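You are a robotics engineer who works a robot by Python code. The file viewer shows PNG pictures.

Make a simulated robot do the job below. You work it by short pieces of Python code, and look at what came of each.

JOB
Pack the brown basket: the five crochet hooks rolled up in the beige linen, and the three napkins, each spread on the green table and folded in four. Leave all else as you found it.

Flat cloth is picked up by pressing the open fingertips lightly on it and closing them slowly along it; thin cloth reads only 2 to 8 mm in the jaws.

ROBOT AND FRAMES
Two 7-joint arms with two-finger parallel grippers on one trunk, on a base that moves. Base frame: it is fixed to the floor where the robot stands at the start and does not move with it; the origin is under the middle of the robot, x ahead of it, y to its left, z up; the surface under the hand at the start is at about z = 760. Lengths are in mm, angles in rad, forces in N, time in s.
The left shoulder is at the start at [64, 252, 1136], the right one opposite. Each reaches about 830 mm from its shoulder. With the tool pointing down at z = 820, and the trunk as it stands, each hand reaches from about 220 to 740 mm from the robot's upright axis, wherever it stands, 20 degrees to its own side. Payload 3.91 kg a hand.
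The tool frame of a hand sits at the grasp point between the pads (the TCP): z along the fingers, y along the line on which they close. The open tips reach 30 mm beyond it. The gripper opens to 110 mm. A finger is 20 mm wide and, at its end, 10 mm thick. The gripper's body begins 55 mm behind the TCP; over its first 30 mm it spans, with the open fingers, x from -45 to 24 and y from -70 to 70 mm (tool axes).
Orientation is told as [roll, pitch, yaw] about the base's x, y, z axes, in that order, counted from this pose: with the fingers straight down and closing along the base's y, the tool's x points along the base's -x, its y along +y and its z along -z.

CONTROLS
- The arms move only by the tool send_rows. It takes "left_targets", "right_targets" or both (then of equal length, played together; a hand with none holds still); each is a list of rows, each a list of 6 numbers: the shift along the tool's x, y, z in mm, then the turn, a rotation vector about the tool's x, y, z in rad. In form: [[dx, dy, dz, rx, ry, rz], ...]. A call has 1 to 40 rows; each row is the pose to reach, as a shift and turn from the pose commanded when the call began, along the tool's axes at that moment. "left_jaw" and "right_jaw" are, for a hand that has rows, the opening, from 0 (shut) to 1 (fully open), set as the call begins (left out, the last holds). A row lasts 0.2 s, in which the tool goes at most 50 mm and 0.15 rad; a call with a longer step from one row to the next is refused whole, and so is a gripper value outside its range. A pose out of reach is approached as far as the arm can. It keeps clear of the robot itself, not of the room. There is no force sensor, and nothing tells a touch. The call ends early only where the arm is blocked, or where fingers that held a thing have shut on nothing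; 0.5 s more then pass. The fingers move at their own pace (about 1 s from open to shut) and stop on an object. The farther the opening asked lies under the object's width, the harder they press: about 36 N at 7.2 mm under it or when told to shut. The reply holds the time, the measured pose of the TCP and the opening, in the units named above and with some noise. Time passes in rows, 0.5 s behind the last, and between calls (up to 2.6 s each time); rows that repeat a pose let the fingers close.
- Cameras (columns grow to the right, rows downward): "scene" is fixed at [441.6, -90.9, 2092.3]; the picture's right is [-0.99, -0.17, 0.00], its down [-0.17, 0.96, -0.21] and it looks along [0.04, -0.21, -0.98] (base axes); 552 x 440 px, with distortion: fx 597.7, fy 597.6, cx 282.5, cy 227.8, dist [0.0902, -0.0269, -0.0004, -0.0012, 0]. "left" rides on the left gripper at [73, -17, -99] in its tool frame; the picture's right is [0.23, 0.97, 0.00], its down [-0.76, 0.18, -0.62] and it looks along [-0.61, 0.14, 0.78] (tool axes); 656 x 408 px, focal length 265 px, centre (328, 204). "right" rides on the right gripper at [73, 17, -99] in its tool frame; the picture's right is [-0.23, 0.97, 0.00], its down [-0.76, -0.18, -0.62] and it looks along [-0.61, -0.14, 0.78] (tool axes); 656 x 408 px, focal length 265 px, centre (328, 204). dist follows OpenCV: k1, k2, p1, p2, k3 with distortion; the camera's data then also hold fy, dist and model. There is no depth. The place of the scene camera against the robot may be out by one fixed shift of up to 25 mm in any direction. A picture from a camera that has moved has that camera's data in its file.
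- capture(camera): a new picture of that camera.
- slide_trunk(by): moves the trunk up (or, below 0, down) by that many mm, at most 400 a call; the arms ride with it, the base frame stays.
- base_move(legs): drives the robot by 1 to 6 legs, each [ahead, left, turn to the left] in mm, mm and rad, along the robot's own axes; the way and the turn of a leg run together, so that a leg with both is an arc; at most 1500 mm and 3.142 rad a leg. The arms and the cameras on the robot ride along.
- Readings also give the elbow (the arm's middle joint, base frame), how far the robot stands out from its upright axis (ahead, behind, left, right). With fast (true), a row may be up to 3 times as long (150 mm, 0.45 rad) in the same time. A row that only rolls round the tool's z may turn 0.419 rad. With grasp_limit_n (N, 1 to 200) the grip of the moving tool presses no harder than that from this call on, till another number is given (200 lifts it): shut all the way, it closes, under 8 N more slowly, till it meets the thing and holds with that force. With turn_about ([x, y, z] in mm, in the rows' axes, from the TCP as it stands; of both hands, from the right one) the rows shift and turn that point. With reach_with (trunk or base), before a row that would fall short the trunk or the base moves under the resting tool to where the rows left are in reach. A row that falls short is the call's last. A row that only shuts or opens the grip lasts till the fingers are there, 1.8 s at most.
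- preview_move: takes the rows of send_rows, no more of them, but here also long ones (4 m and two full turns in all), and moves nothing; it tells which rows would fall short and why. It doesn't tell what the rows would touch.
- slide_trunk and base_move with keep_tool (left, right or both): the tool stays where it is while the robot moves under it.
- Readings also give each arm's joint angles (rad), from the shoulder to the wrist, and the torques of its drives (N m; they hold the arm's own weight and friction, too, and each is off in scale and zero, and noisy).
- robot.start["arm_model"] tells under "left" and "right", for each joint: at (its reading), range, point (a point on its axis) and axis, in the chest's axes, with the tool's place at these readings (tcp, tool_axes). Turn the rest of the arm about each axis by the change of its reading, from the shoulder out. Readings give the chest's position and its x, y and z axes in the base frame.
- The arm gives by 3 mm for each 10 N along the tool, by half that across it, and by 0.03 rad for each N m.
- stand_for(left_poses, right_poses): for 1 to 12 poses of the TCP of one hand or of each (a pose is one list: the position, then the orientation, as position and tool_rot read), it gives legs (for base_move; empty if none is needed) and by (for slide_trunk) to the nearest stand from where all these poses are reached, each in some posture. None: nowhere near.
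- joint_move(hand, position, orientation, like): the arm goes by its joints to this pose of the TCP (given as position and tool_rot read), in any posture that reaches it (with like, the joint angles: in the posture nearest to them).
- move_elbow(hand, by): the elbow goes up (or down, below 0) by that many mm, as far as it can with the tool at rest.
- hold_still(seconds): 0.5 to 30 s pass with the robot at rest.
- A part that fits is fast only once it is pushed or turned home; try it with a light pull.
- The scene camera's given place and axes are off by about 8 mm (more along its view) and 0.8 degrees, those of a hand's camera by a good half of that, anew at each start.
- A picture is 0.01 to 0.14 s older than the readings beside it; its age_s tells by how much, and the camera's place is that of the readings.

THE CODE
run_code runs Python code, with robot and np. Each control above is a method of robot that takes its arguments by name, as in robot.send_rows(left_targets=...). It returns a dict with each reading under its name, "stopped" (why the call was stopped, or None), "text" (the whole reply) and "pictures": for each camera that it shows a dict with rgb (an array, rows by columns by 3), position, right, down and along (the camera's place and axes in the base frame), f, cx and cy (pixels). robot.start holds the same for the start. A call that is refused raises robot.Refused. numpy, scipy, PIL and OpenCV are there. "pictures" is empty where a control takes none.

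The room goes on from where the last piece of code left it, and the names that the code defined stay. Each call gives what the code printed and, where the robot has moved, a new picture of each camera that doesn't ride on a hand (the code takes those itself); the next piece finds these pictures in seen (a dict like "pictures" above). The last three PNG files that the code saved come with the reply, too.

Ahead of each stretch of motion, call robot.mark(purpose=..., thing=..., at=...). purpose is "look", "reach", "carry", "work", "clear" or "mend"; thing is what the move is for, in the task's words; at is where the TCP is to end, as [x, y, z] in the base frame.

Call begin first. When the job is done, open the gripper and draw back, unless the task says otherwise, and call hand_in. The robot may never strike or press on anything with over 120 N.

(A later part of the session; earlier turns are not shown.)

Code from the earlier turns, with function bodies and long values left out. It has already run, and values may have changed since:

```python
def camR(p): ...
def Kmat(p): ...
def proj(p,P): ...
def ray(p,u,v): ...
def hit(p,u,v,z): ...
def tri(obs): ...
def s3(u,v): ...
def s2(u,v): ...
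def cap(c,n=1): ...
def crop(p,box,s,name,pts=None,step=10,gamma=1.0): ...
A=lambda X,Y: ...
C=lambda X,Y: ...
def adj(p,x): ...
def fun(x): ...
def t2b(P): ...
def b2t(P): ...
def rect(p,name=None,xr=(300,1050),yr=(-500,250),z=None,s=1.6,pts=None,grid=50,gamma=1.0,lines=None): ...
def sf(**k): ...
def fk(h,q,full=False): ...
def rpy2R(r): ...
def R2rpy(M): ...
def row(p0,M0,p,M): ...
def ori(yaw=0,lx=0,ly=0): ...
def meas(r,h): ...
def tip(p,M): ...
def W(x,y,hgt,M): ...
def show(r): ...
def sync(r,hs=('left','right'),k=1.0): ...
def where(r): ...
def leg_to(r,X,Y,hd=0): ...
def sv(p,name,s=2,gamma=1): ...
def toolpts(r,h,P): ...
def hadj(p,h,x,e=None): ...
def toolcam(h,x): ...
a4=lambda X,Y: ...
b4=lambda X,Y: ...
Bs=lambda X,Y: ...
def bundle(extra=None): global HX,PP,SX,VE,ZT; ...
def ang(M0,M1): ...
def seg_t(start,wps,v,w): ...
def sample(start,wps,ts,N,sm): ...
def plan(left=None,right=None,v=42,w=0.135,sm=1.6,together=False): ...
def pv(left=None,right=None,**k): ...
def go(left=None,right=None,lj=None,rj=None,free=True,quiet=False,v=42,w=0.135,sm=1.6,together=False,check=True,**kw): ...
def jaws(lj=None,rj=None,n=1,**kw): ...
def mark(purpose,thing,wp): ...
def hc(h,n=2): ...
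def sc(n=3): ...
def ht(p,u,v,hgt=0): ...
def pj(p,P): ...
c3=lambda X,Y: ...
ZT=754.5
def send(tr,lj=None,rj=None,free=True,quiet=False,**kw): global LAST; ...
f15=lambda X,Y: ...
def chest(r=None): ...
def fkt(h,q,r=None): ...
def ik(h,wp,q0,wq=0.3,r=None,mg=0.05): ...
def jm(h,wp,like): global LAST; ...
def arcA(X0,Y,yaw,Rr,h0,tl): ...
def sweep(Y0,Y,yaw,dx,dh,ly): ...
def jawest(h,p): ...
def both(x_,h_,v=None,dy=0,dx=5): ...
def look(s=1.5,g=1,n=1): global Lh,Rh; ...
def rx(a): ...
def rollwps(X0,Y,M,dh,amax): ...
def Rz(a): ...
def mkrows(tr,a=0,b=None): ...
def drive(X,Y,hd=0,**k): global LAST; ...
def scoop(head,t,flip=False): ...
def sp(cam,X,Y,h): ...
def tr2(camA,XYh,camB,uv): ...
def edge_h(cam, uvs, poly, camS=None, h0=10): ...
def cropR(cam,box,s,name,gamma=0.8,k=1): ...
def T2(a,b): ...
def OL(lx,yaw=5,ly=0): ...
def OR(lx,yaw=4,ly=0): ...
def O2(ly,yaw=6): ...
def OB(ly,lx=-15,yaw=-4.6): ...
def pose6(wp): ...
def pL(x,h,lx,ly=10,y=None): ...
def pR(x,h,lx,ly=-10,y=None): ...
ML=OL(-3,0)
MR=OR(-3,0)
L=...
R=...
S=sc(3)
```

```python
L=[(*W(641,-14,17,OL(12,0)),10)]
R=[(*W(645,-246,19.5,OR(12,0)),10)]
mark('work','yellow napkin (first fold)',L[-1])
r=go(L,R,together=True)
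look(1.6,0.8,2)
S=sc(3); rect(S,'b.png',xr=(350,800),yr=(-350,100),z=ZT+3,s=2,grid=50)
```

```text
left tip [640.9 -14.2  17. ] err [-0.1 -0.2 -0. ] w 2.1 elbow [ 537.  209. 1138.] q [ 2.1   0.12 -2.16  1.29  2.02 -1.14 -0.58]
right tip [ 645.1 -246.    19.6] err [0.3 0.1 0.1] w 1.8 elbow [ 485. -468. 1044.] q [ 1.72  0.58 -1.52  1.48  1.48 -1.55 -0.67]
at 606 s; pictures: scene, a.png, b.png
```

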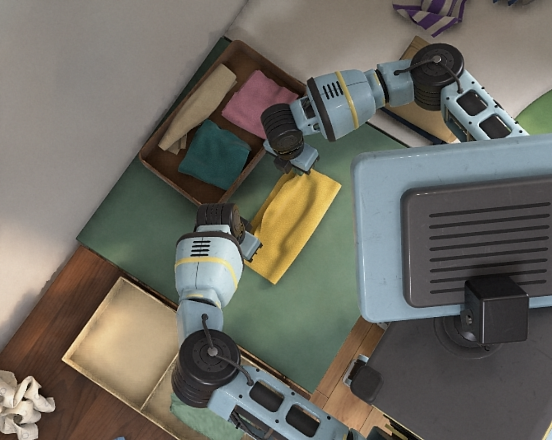

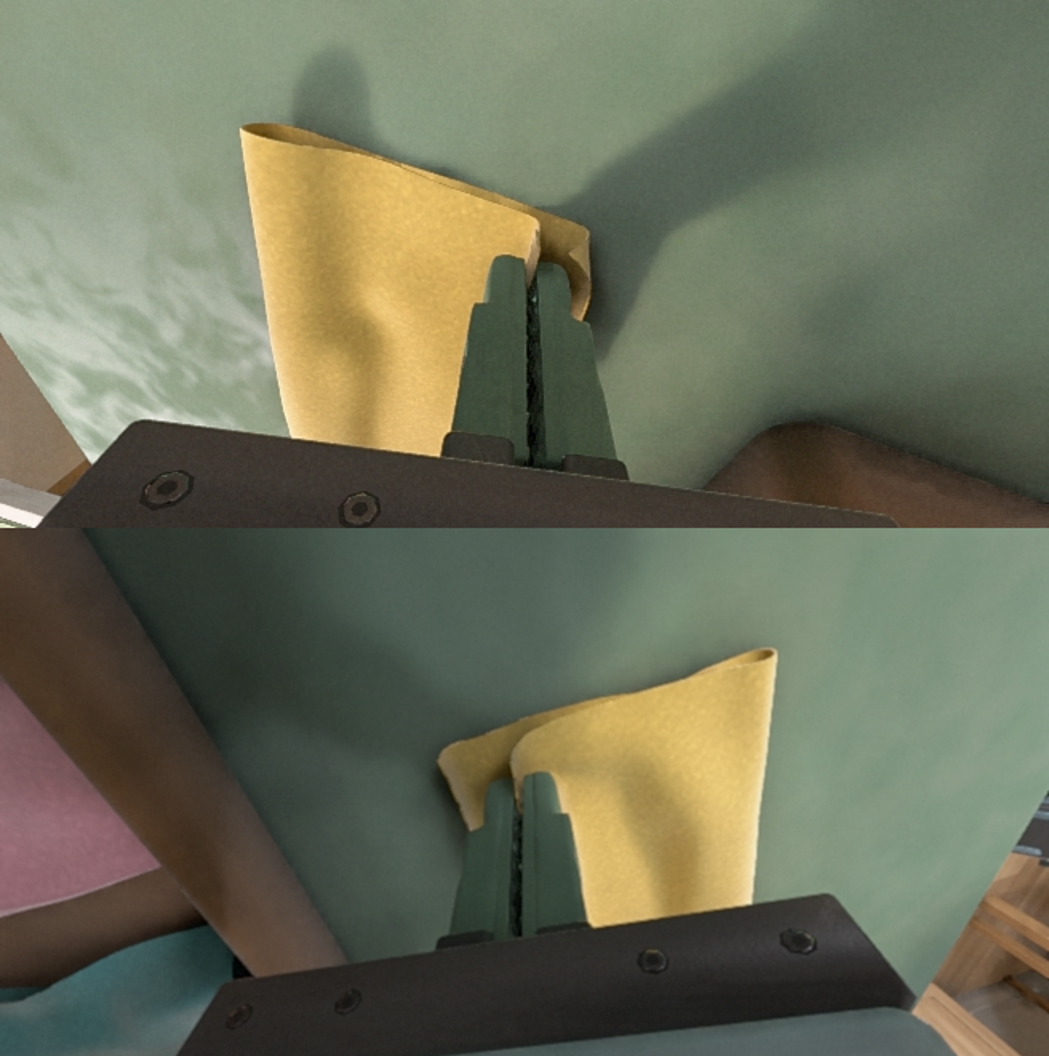

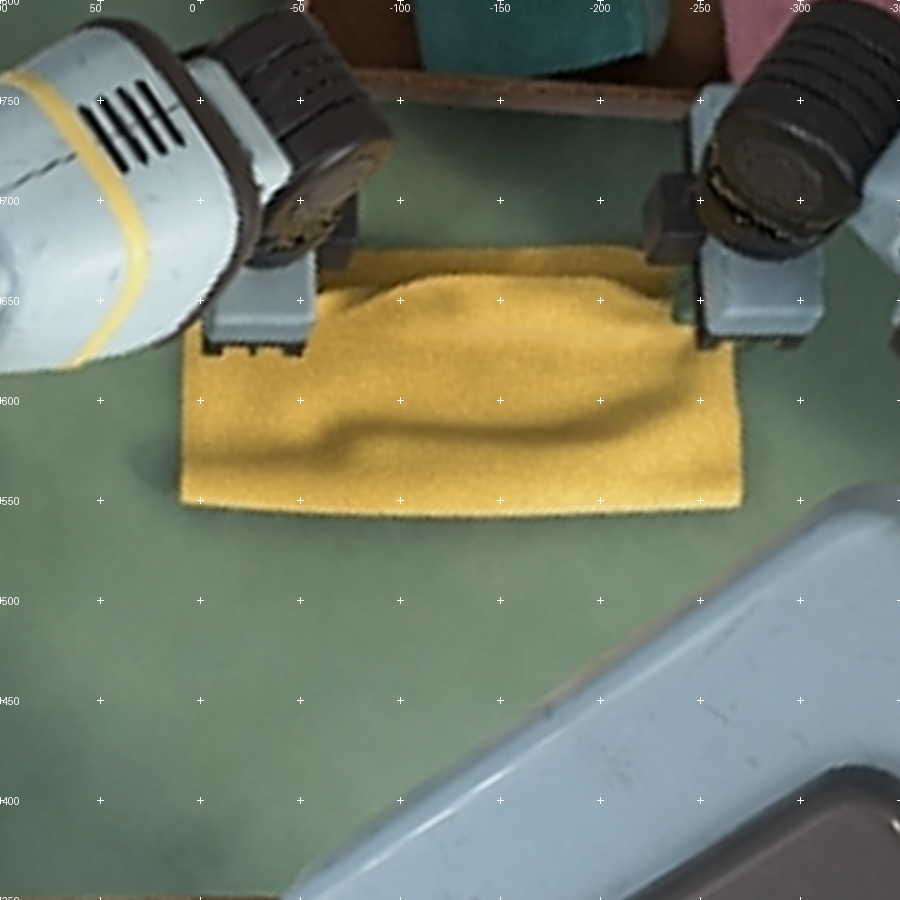

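```python
mark('clear','yellow napkin',W(690,-14,60,OL(0,0)))
jaws(20,20,n=1,grasp_limit_n=200,quiet=True)
L=[(*W(651,-13,13,OL(9,0)),9),(*W(694,-12,12,OL(3,0)),14),(*W(695,-8,42,OL(0,0)),22),(*W(660,25,95,OL(0,0,6)),36)]
R=[(*W(655,-247,15.5,OR(9,0)),9),(*W(696,-248,15,OR(3,0)),14),(*W(695,-250,45,OR(0,0)),22),(*W(660,-258,95,Rz(-20)@ori(90)),36)]
r=go(L,R,together=True)
look(1.6,0.8,2)
S=sc(3); rect(S,'b.png',xr=(350,800),yr=(-350,100),z=ZT+3,s=2,grid=50)
```

```text
left tip [660.2  25.   94.6] err [ 0.2 -0.1 -0.4] w 20.2 elbow [ 516.  284. 1206.] q [ 2.31  0.35 -2.16  1.62  1.88 -0.99 -0.47]
right tip [ 659.9 -257.8   95.3] err [-0.   0.2  0.3] w 19.7 elbow [ 473. -502. 1079.] q [ 1.81  0.7  -1.46  1.72  1.4  -1.56 -0.21]
at 609 s; pictures: scene, a.png, b.png
```

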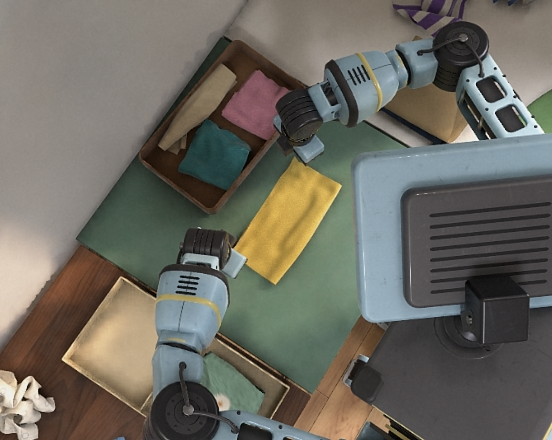

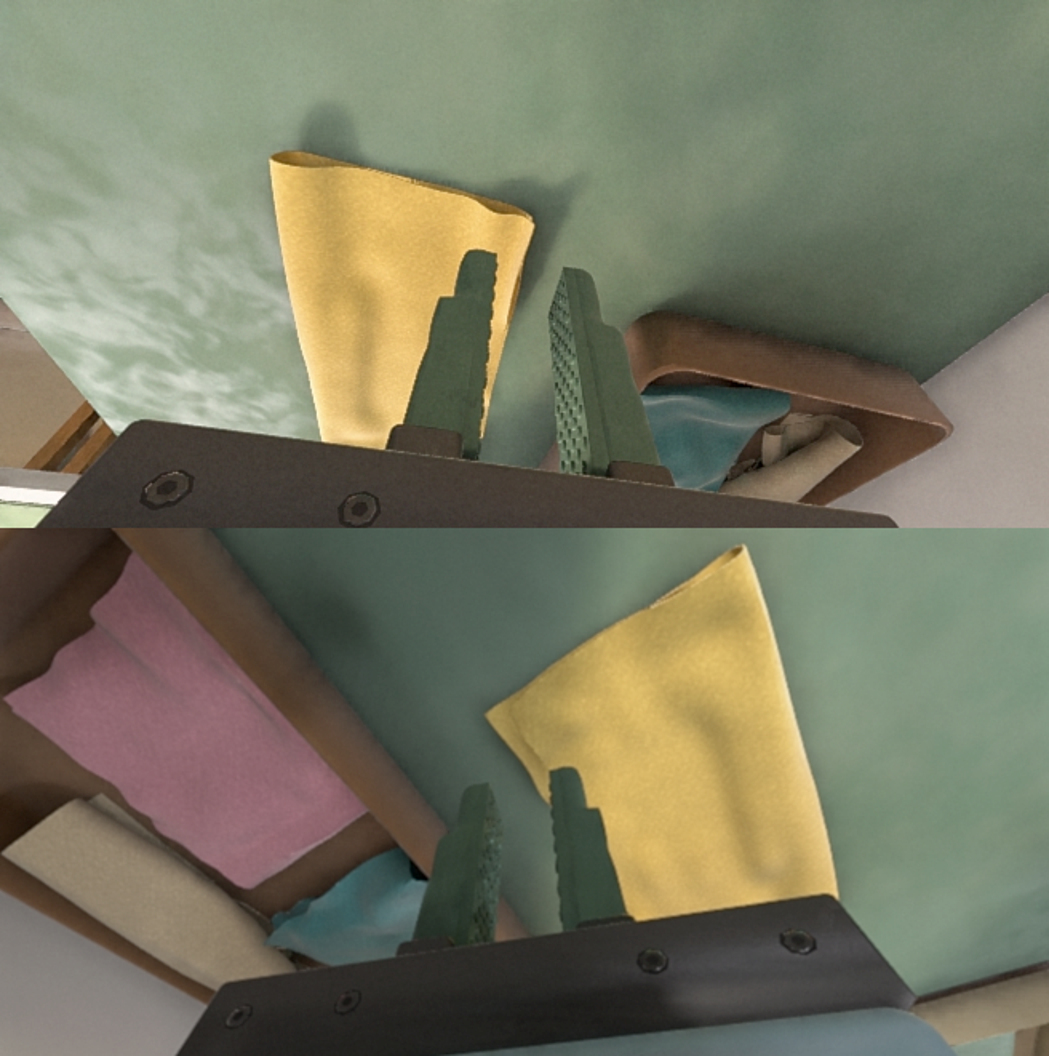

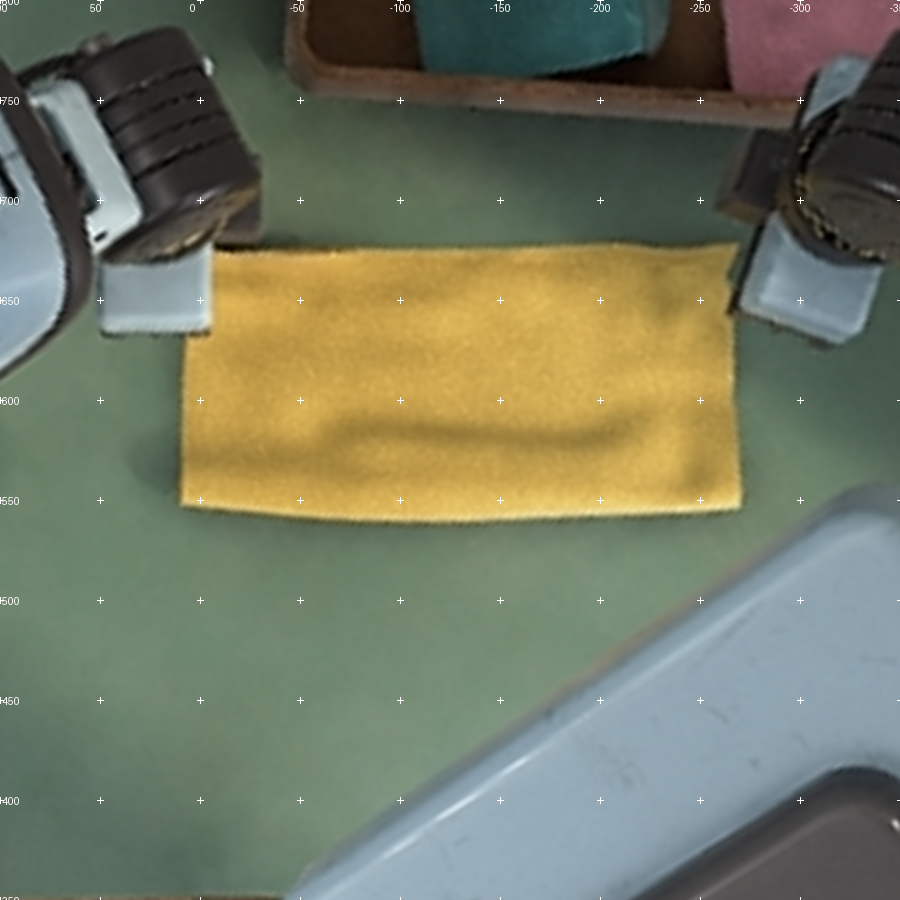

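```python
M2=Rz(1)@ori(0,ly=-3.5)
L=[W(620,130,150,OL(0,0,6)),W(540,300,200,OL(0,0,4))]
R=[W(625,-254,85,Rz(30)@ori(0,ly=-2)),(*W(610,-249,42,M2),25)]
mark('reach','yellow napkin (right edge)',R[-1])
r=go(L,R,rj=47)
Rh=hc('right',3); sv(Rh,'a.png',1.6,0.8)
rect(Rh,'b.png',xr=(520,700),yr=(-330,-150),z=ZT+2,s=4.5,grid=10,gamma=0.9)
```

```text
left tip [540.1 299.7 200.4] err [ 0.1 -0.3  0.4] w 20.2 elbow [ 299.  509. 1179.] q [ 2.61  1.33 -2.08  2.14  1.75 -1.49 -0.8 ]
right tip [ 609.7 -249.5   42.1] err [-0.3 -0.4  0.1] w 46.8 elbow [ 445. -522. 1039.] q [ 1.65  0.77 -1.43  1.88  1.29 -1.47  1.08]
at 612 s; pictures: scene, a.png, b.png
```

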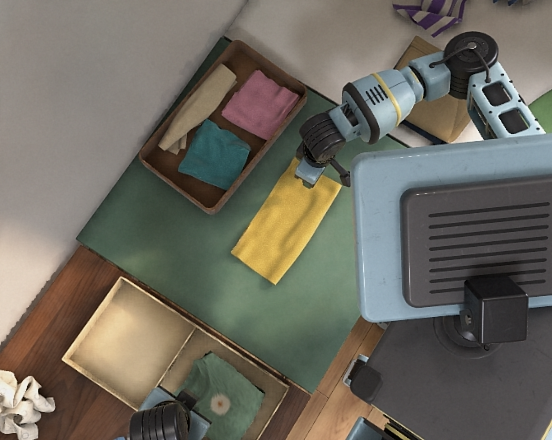

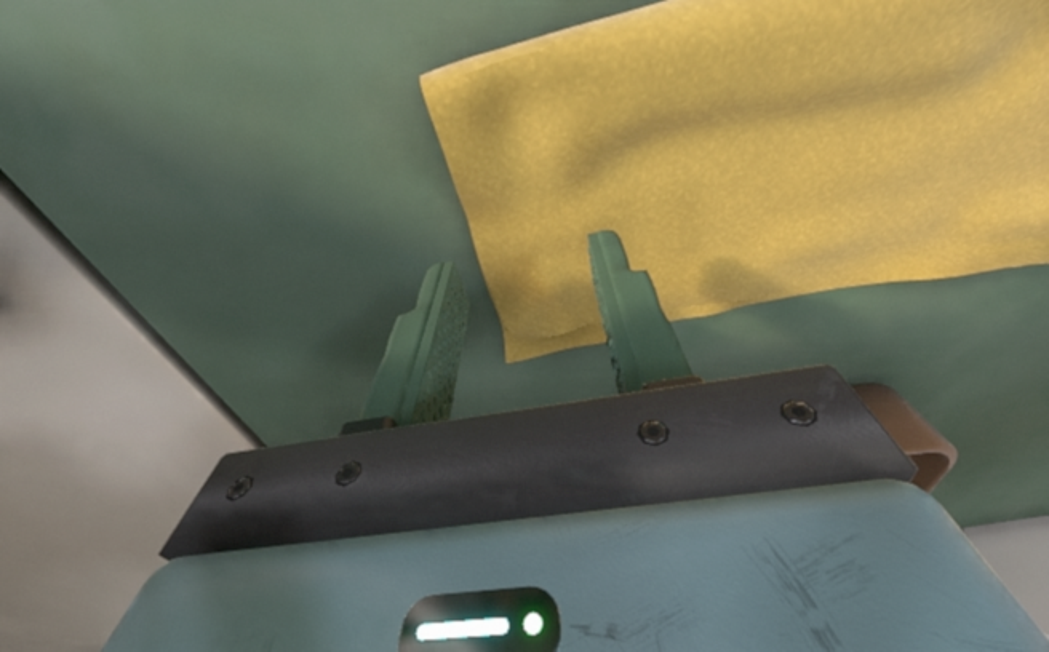

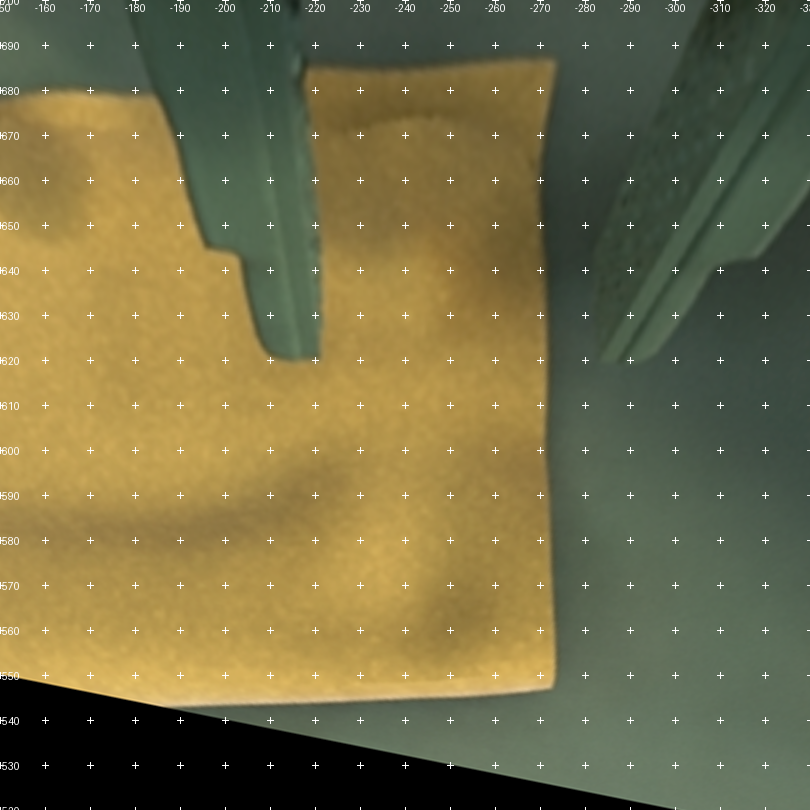

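```python
R=[(*W(612,-253,16,M2),14),(*W(612,-253,5.2,M2),6)]
mark('reach','yellow napkin (right edge)',R[-1])
r=go(None,R)
Rh=hc('right',2); sv(Rh,'a.png',1.6,0.8)
```

```text
left tip [539.  300.1 200.1] err [-1.  -0.   0.1] w 20.2 elbow [ 300.  509. 1177.] q [ 2.56  1.33 -2.03  2.14  1.74 -1.5  -0.79]
right tip [ 611.2 -253.3    8.2] err [-0.9 -0.1  3.1] w 46.6 elbow [ 443. -519. 1028.] q [ 1.6   0.76 -1.47  1.83  1.24 -1.41  1.05]
at 613 s; pictures: scene, a.png
```

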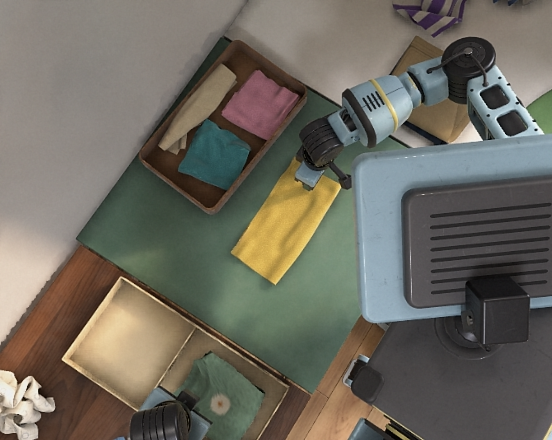

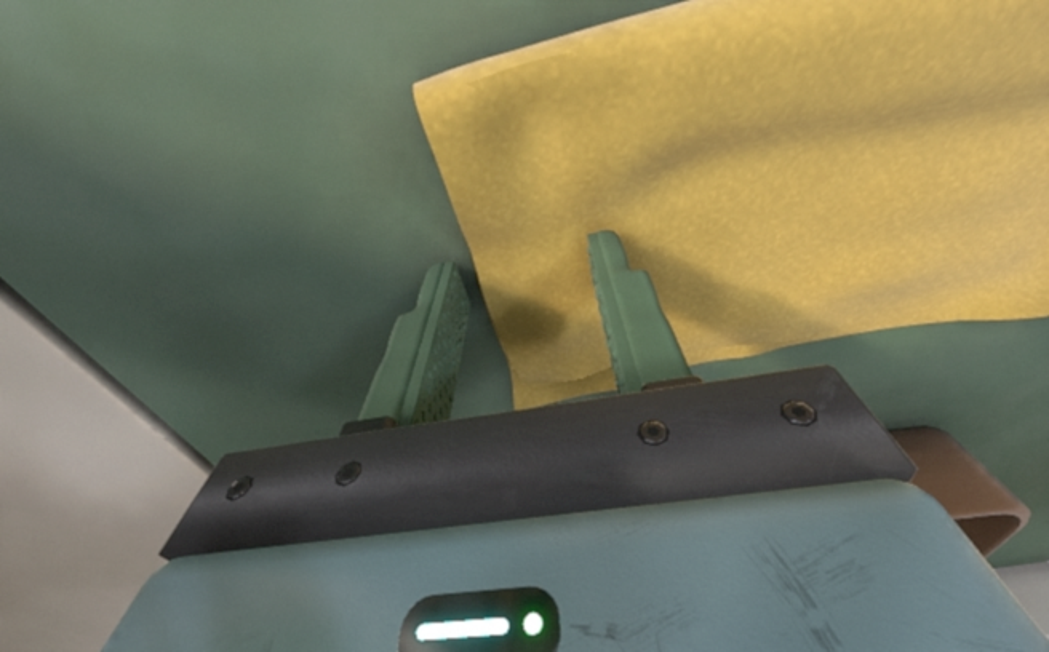

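```python
mark('work','yellow napkin (pinch right edge)',R[-1])
r=jaws(None,0,n=3,grasp_limit_n=7.8)
Rh=hc('right',2); sv(Rh,'c.png',1.6,0.8)
r=jaws(None,0,n=1,grasp_limit_n=25)
Rh=hc('right',2); sv(Rh,'a.png',1.6,0.8)
S=sc(3); rect(S,'b.png',xr=(450,800),yr=(-350,100),z=ZT+3,s=2,grid=50)
```

```text
left tip [539.5 300.2 200.3] err [-0.5  0.1  0.3] w 20.2 elbow [ 300.  509. 1177.] q [ 2.56  1.33 -2.03  2.14  1.74 -1.5  -0.8 ]
right tip [ 612.5 -254.9    7.5] err [ 0.5 -1.6  2.4] w 19.6 elbow [ 443. -519. 1028.] q [ 1.6   0.76 -1.47  1.82  1.24 -1.41  1.05]
left tip [539.8 300.4 199.9] err [-0.2  0.3 -0.1] w 20.2 elbow [ 300.  509. 1177.] q [ 2.56  1.33 -2.03  2.14  1.74 -1.5  -0.8 ]
right tip [ 612.2 -252.3    7.7] err [0.2 0.7 2.5] w 3.4 elbow [ 442. -519. 1027.] q [ 1.6   0.76 -1.47  1.83  1.24 -1.4   1.05]
at 617 s; pictures: scene, c.png, a.png, b.png
```

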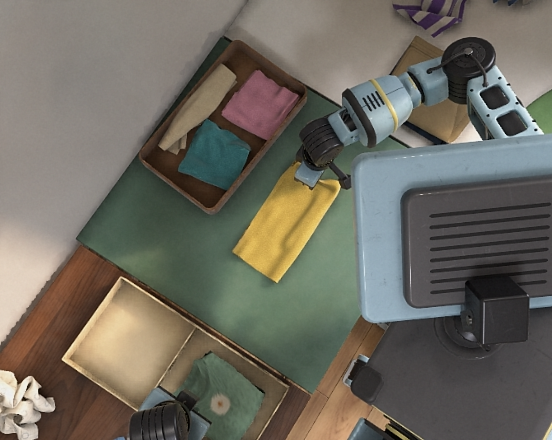

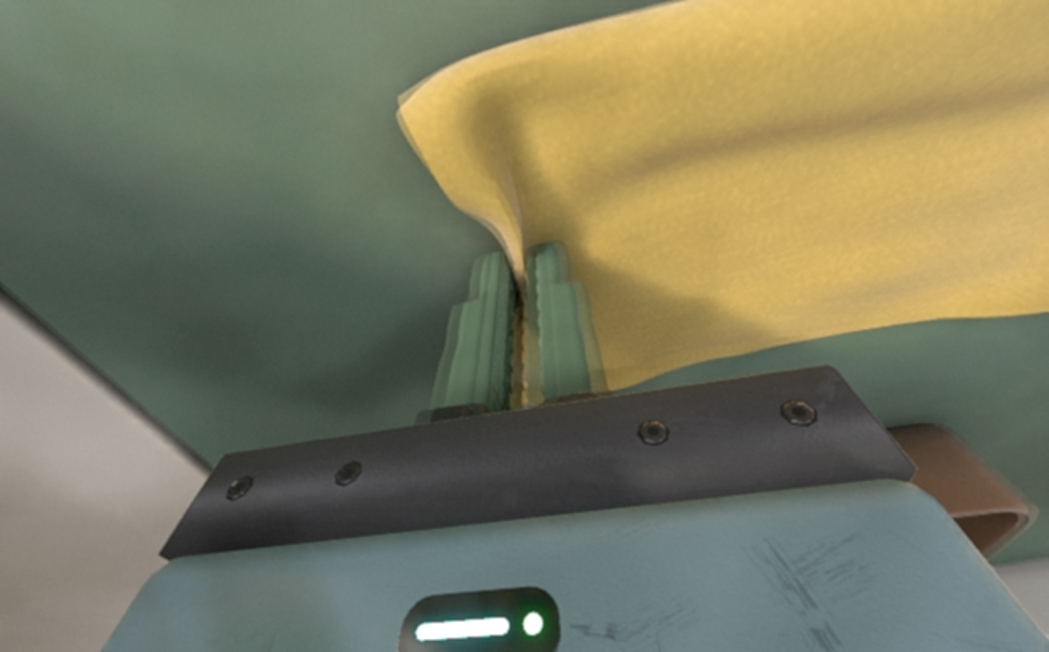

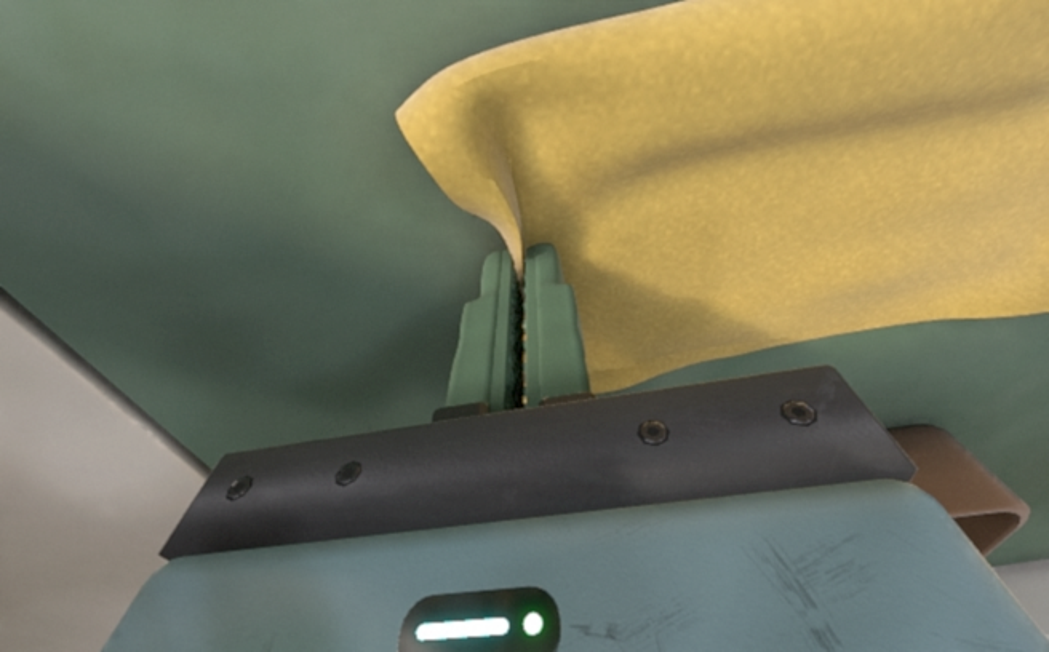

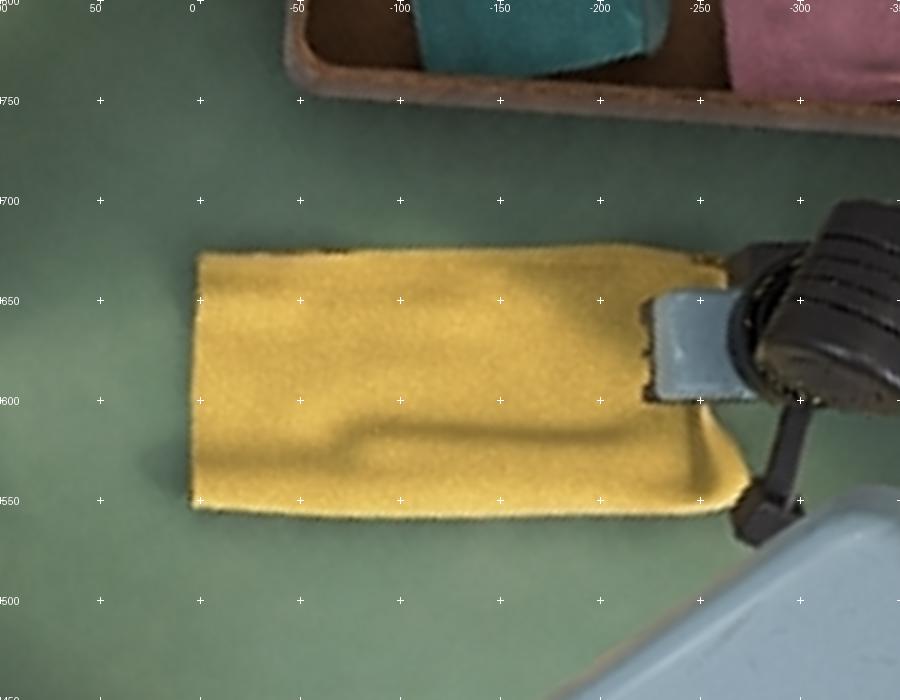

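```python
R=[(*W(612,-251,16,O2(-3,1)),10),(*W(612,-243,38,O2(0,1)),18),(*W(612,-220,72,O2(4,1)),26),(*W(611,-168,104,O2(10,0)),30),(*W(610,-112,100,O2(16,0)),30),(*W(610,-60,62,O2(22,0)),26),(*W(610,-34,33,O2(24,0)),18)]
mark('work','yellow napkin (second fold)',R[-1])
r=go(None,R)
Rh=hc('right',2); sv(Rh,'a.png',1.6,0.8)
S=sc(3); rect(S,'b.png',xr=(450,800),yr=(-350,100),z=ZT+5,s=2,grid=50)
```

```text
left tip [540.2 300.1 199.9] err [ 0.1  0.  -0.1] w 20.2 elbow [ 300.  509. 1178.] q [ 2.56  1.33 -2.04  2.14  1.74 -1.5  -0.8 ]
right tip [609.9 -34.4  33.2] err [-0.1 -0.4  0.2] w 3.8 elbow [ 519. -232. 1058.] q [ 1.81 -0.15 -1.74  1.17  1.32 -1.76  1.36]
at 620 s; pictures: scene, a.png, b.png
```

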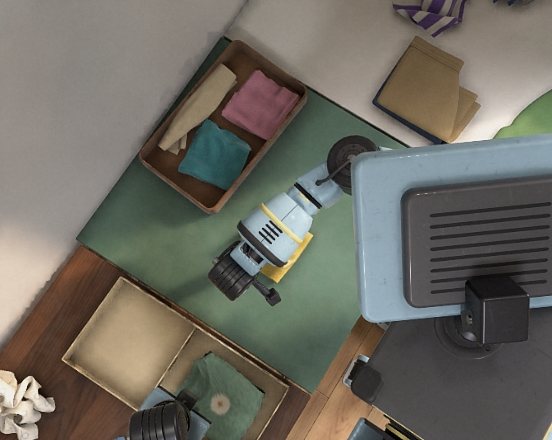

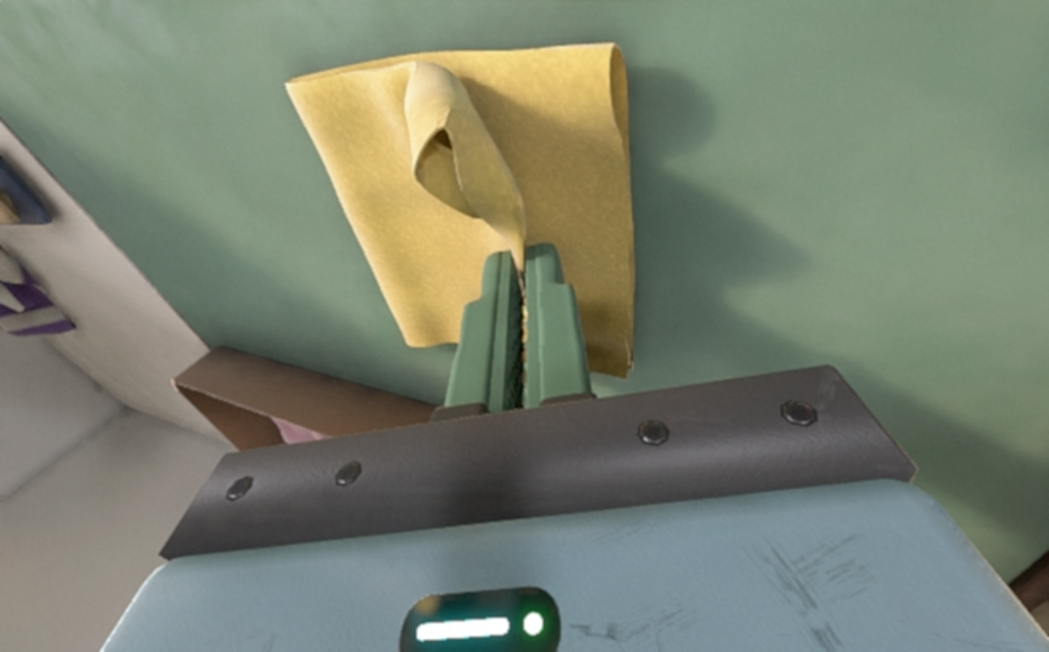

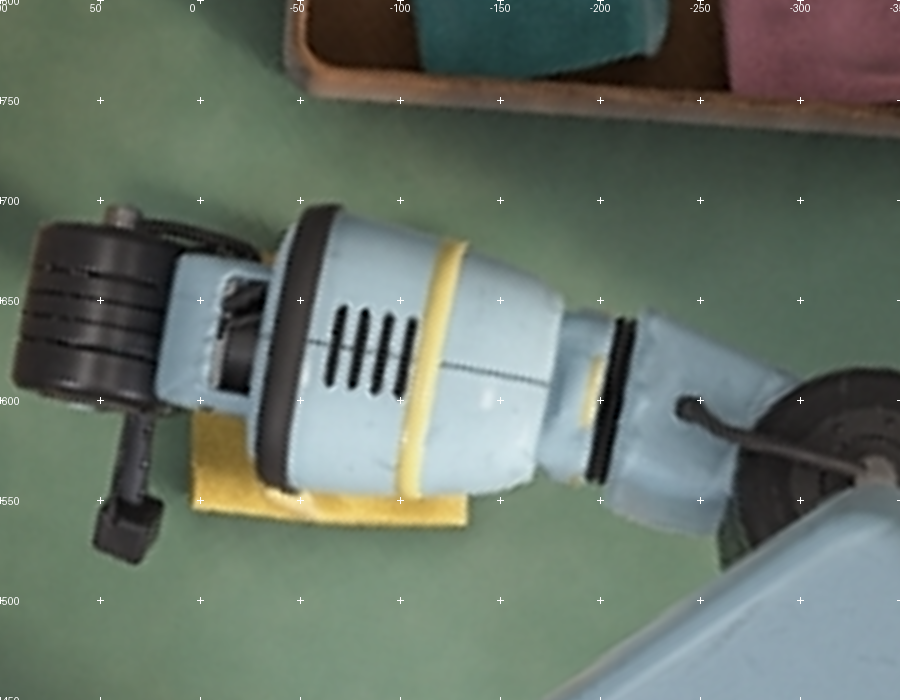

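```python
Rh=hc('right',4); crop(Rh,(170,10,420,250),4,'a.png',gamma=0.9)
rect(Rh,'b.png',xr=(520,700),yr=(-160,30),z=ZT+8,s=4.5,grid=10,gamma=0.9)
for h_ in (15,25,35,45): print(h_,ht(Rh,415/1.6,172/1.6,h_),ht(Rh,446/1.6,126/1.6,h_),ht(Rh,478/1.6,217/1.6,h_))
```

```text
15 [577.64 -83.52  15.  ] [562.68 -62.42  15.  ] [597.23 -60.64  15.  ]
25 [574.26 -74.59  25.  ] [560.43 -55.08  25.  ] [592.37 -53.44  25.  ]
35 [570.89 -65.65  35.  ] [558.19 -47.74  35.  ] [587.51 -46.23  35.  ]
45 [567.51 -56.71  45.  ] [555.94 -40.4   45.  ] [582.65 -39.02  45.  ]
at 620 s; pictures: a.png, b.png
```

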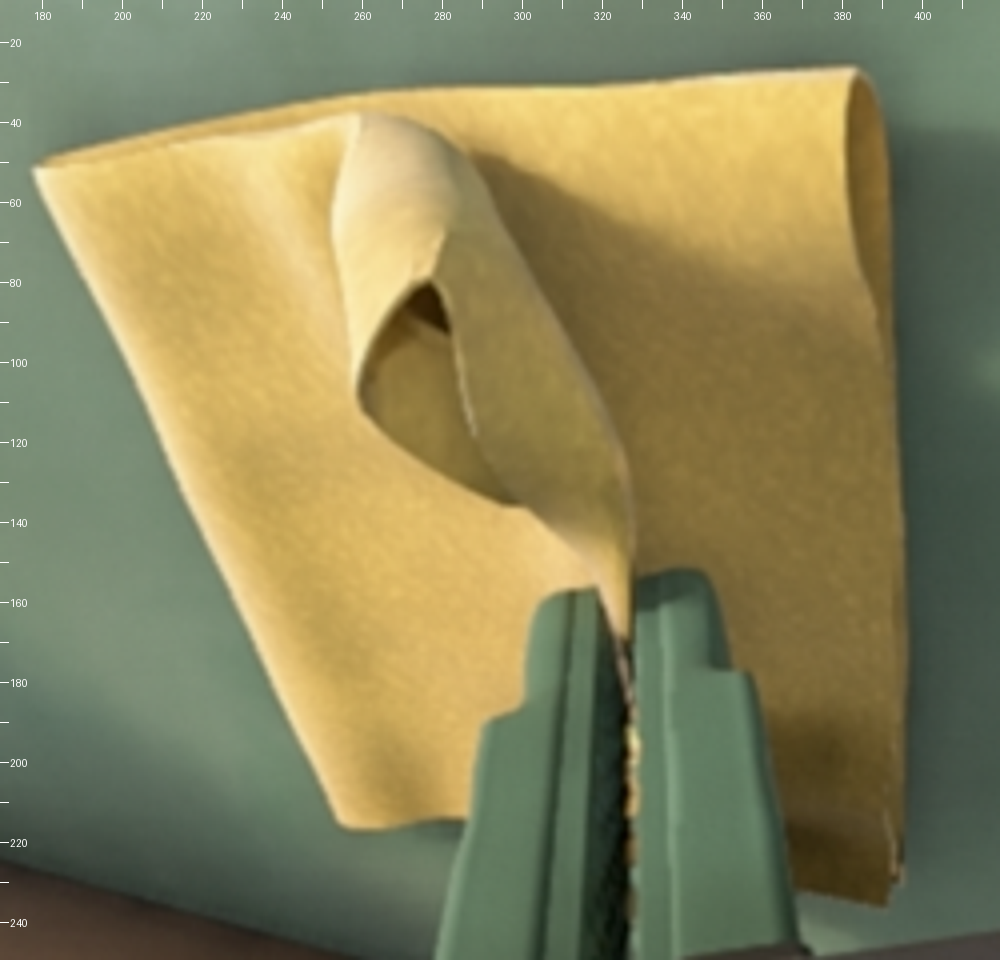

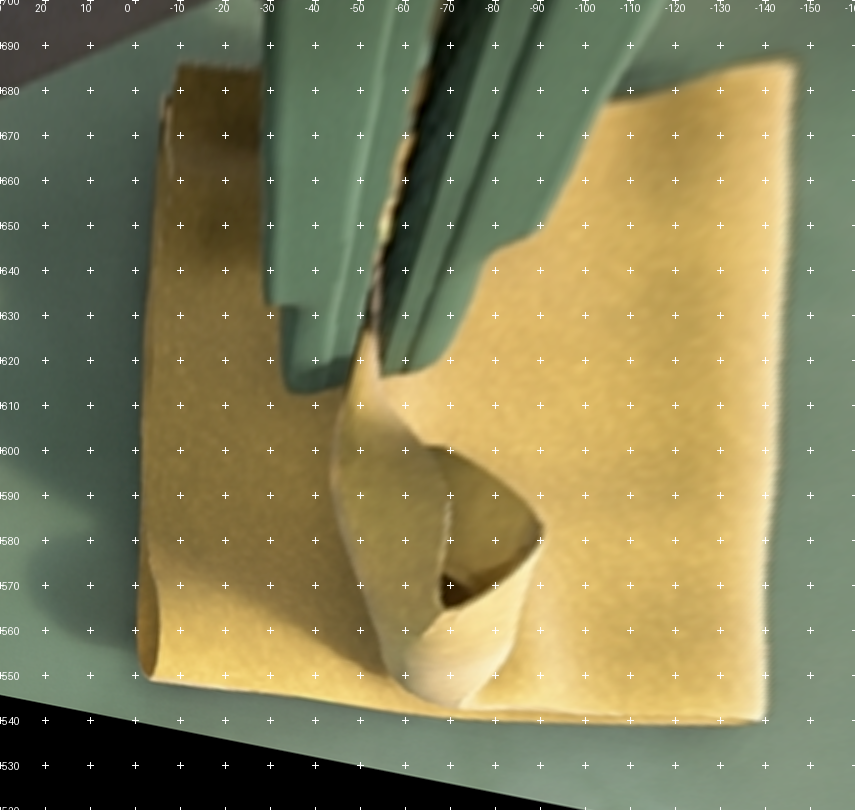

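```python
R=[(*W(610,-26,22,O2(24,0)),10)]
mark('work','yellow napkin (second fold)',W(606,26,19,O2(14,0)))
r=go(None,R,quiet=True)
r=jaws(None,22,n=1,grasp_limit_n=200)
Rh=hc('right',2); sv(Rh,'a.png',1.6,0.8)
```

```text
left tip [540.1 300.2 199.8] err [ 0.1  0.1 -0.2] w 20.2 elbow [ 300.  509. 1178.] q [ 2.56  1.33 -2.04  2.14  1.74 -1.5  -0.8 ]
right tip [609.3 -26.4  21.4] err [-0.7 -0.5 -0.6] w 21.8 elbow [ 514. -222. 1051.] q [ 1.79 -0.18 -1.75  1.12  1.31 -1.75  1.35]
at 622 s; pictures: scene, a.png
```

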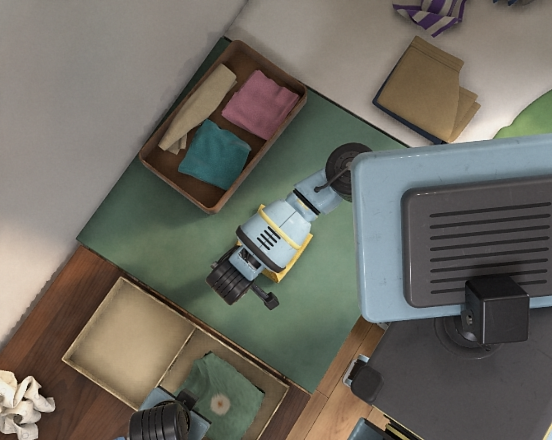

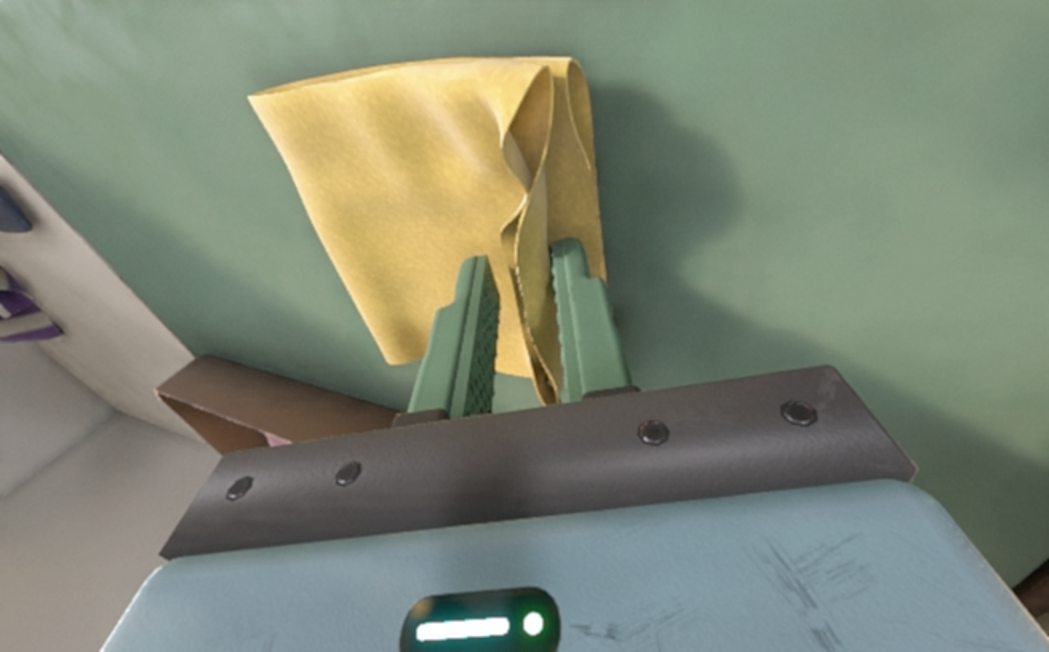

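```python
R=[(*W(609,-10,19,O2(16,0)),10),(*W(607,28,17,O2(5,0)),14),(*W(607,30,45,O2(2,0)),22),(*W(610,-20,75,O2(0,0)),34),(*W(611,-112,55,O2(-1.5,0)),34)]
mark('clear','yellow napkin',R[-1])
r=go(None,R)
Rh=hc('right',3); sv(Rh,'a.png',1.6,0.8)
rect(Rh,'b.png',xr=(520,700),yr=(-160,30),z=ZT+5,s=4.5,grid=10,gamma=0.9)
S=sc(3); rect(S,'c.png',xr=(450,800),yr=(-350,100),z=ZT+5,s=2,grid=50)
```

```text
left tip [540.1 300.3 199.8] err [ 0.1  0.2 -0.2] w 20.2 elbow [ 300.  509. 1177.] q [ 2.56  1.33 -2.03  2.14  1.74 -1.5  -0.8 ]
right tip [ 610.2 -112.6   54.5] err [-0.8 -0.5 -0.5] w 21.8 elbow [ 514. -409. 1056.] q [ 1.78  0.39 -1.58  1.72  1.33 -1.48  1.34]
at 625 s; pictures: scene, a.png, b.png, c.png
```

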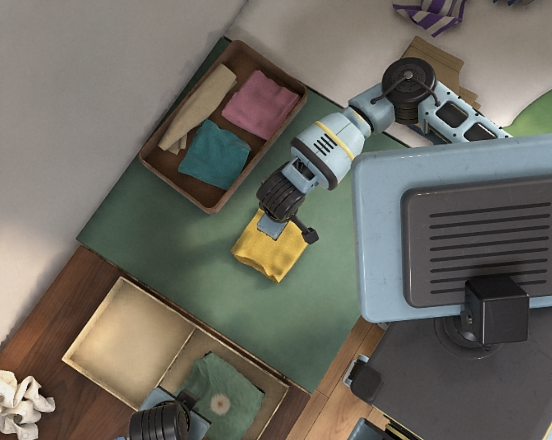

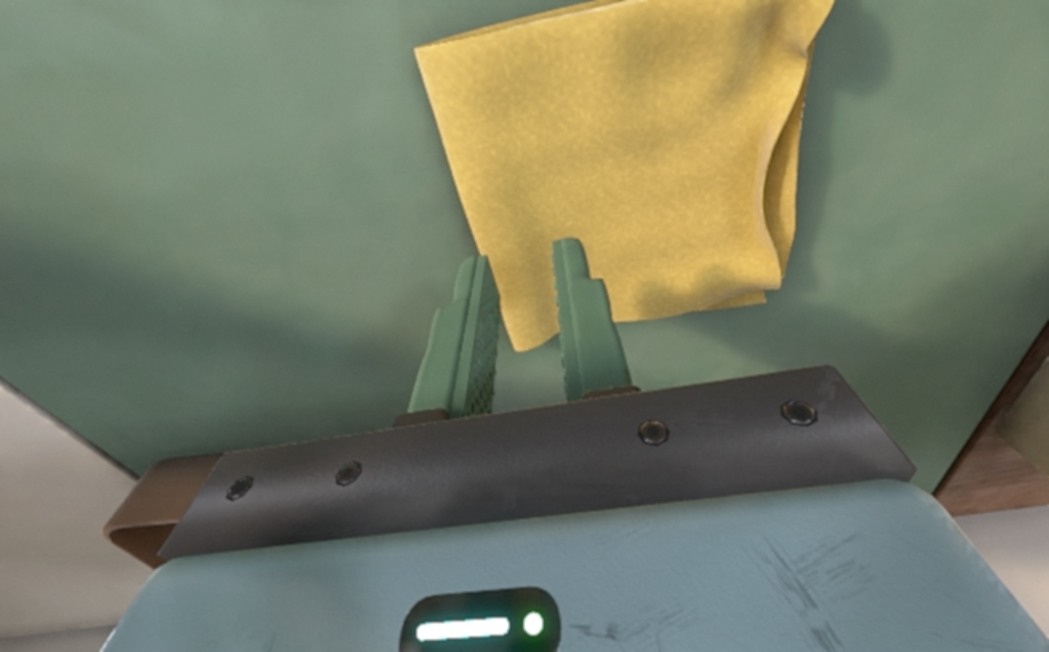

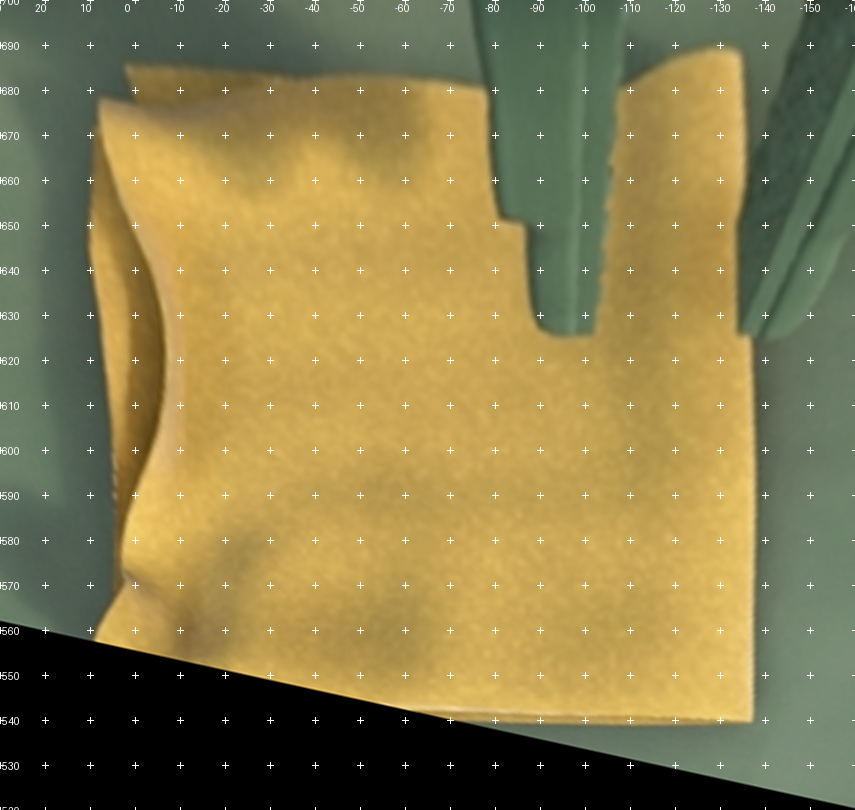

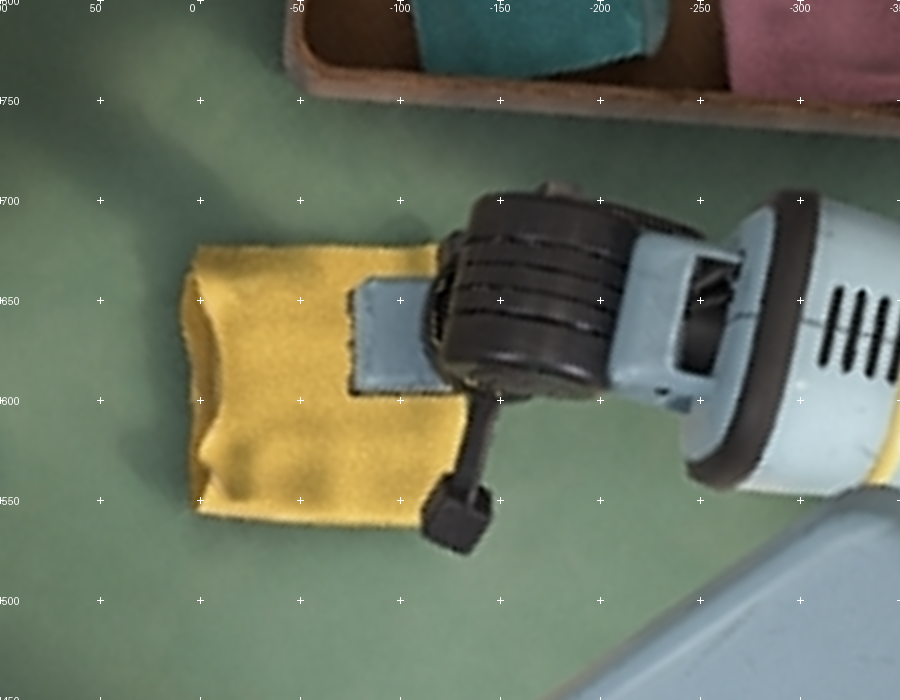

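```python
M3=ori(0,ly=-1.5)
R=[(*W(610,-117,18,M3),16),(*W(610,-117,6.2,M3),6)]
mark('reach','yellow napkin (folded)',R[-1])
r=go(None,R,rj=48)
Rh=hc('right',2); sv(Rh,'a.png',1.6,0.8)
```

```text
left tip [539.9 300.1 200.1] err [-0.2 -0.   0.1] w 20.2 elbow [ 300.  509. 1177.] q [ 2.56  1.33 -2.03  2.14  1.74 -1.5  -0.8 ]
right tip [ 609.8 -117.1    7.7] err [-0.3 -0.1  1.5] w 47.7 elbow [ 508. -408. 1035.] q [ 1.73  0.39 -1.63  1.67  1.26 -1.4   1.32]
at 626 s; pictures: scene, a.png
```

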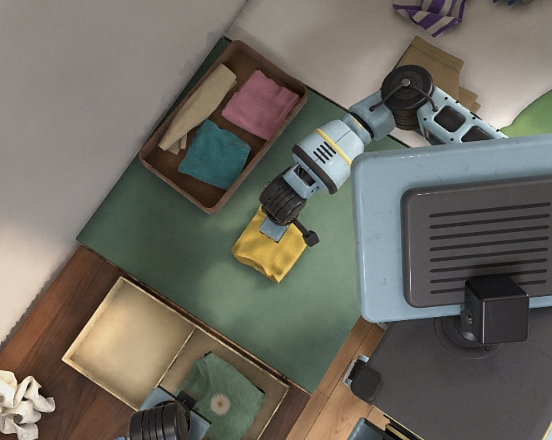

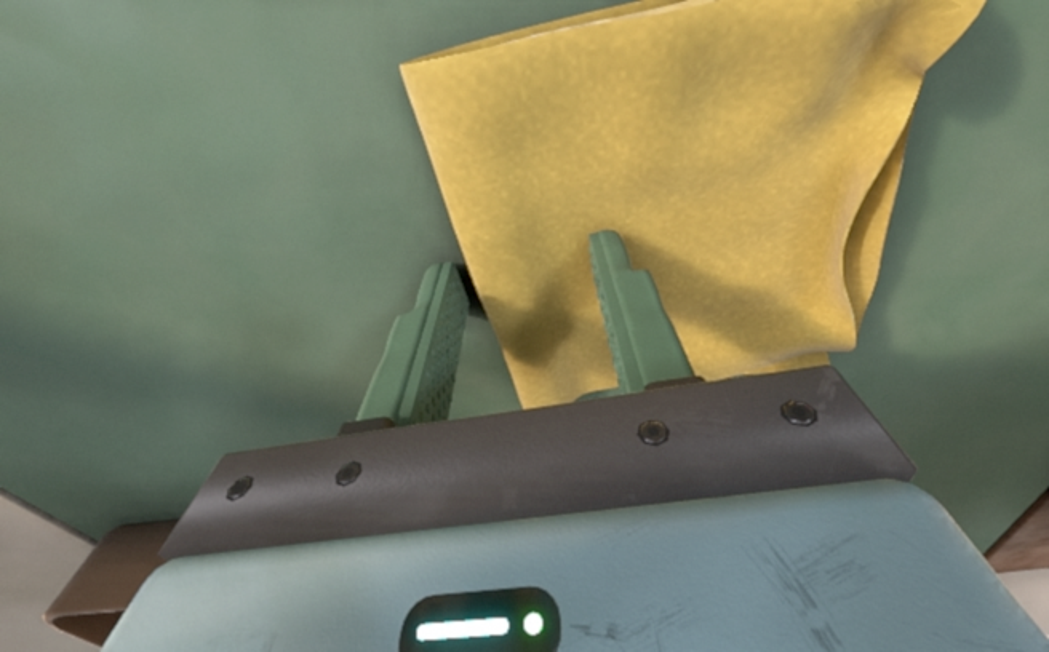

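```python
mark('work','yellow napkin (pinch spine)',R[-1])
r=jaws(None,0,n=2,grasp_limit_n=7.8)
r=jaws(None,0,n=1,grasp_limit_n=25)
Rh=hc('right',2); sv(Rh,'a.png',1.6,0.8)
S=sc(3); rect(S,'b.png',xr=(700,1000),yr=(-460,-20),z=ZT+18,s=2.2,grid=20)
```

```text
left tip [539.9 300.1 200. ] err [-0.2 -0.  -0. ] w 20.2 elbow [ 300.  509. 1177.] q [ 2.56  1.33 -2.03  2.14  1.74 -1.5  -0.8 ]
right tip [ 610.  -116.9    8.1] err [-0.   0.1  1.9] w 13.0 elbow [ 507. -409. 1035.] q [ 1.72  0.39 -1.63  1.67  1.26 -1.4   1.31]
left tip [539.8 300.2 200. ] err [-0.2  0.1 -0. ] w 20.2 elbow [ 300.  509. 1177.] q [ 2.56  1.33 -2.03  2.14  1.74 -1.5  -0.8 ]
right tip [ 609.7 -117.5    8.2] err [-0.2 -0.5  2. ] w 5.2 elbow [ 507. -409. 1035.] q [ 1.72  0.39 -1.63  1.67  1.27 -1.41  1.31]
at 631 s; pictures: scene, a.png, b.png
```

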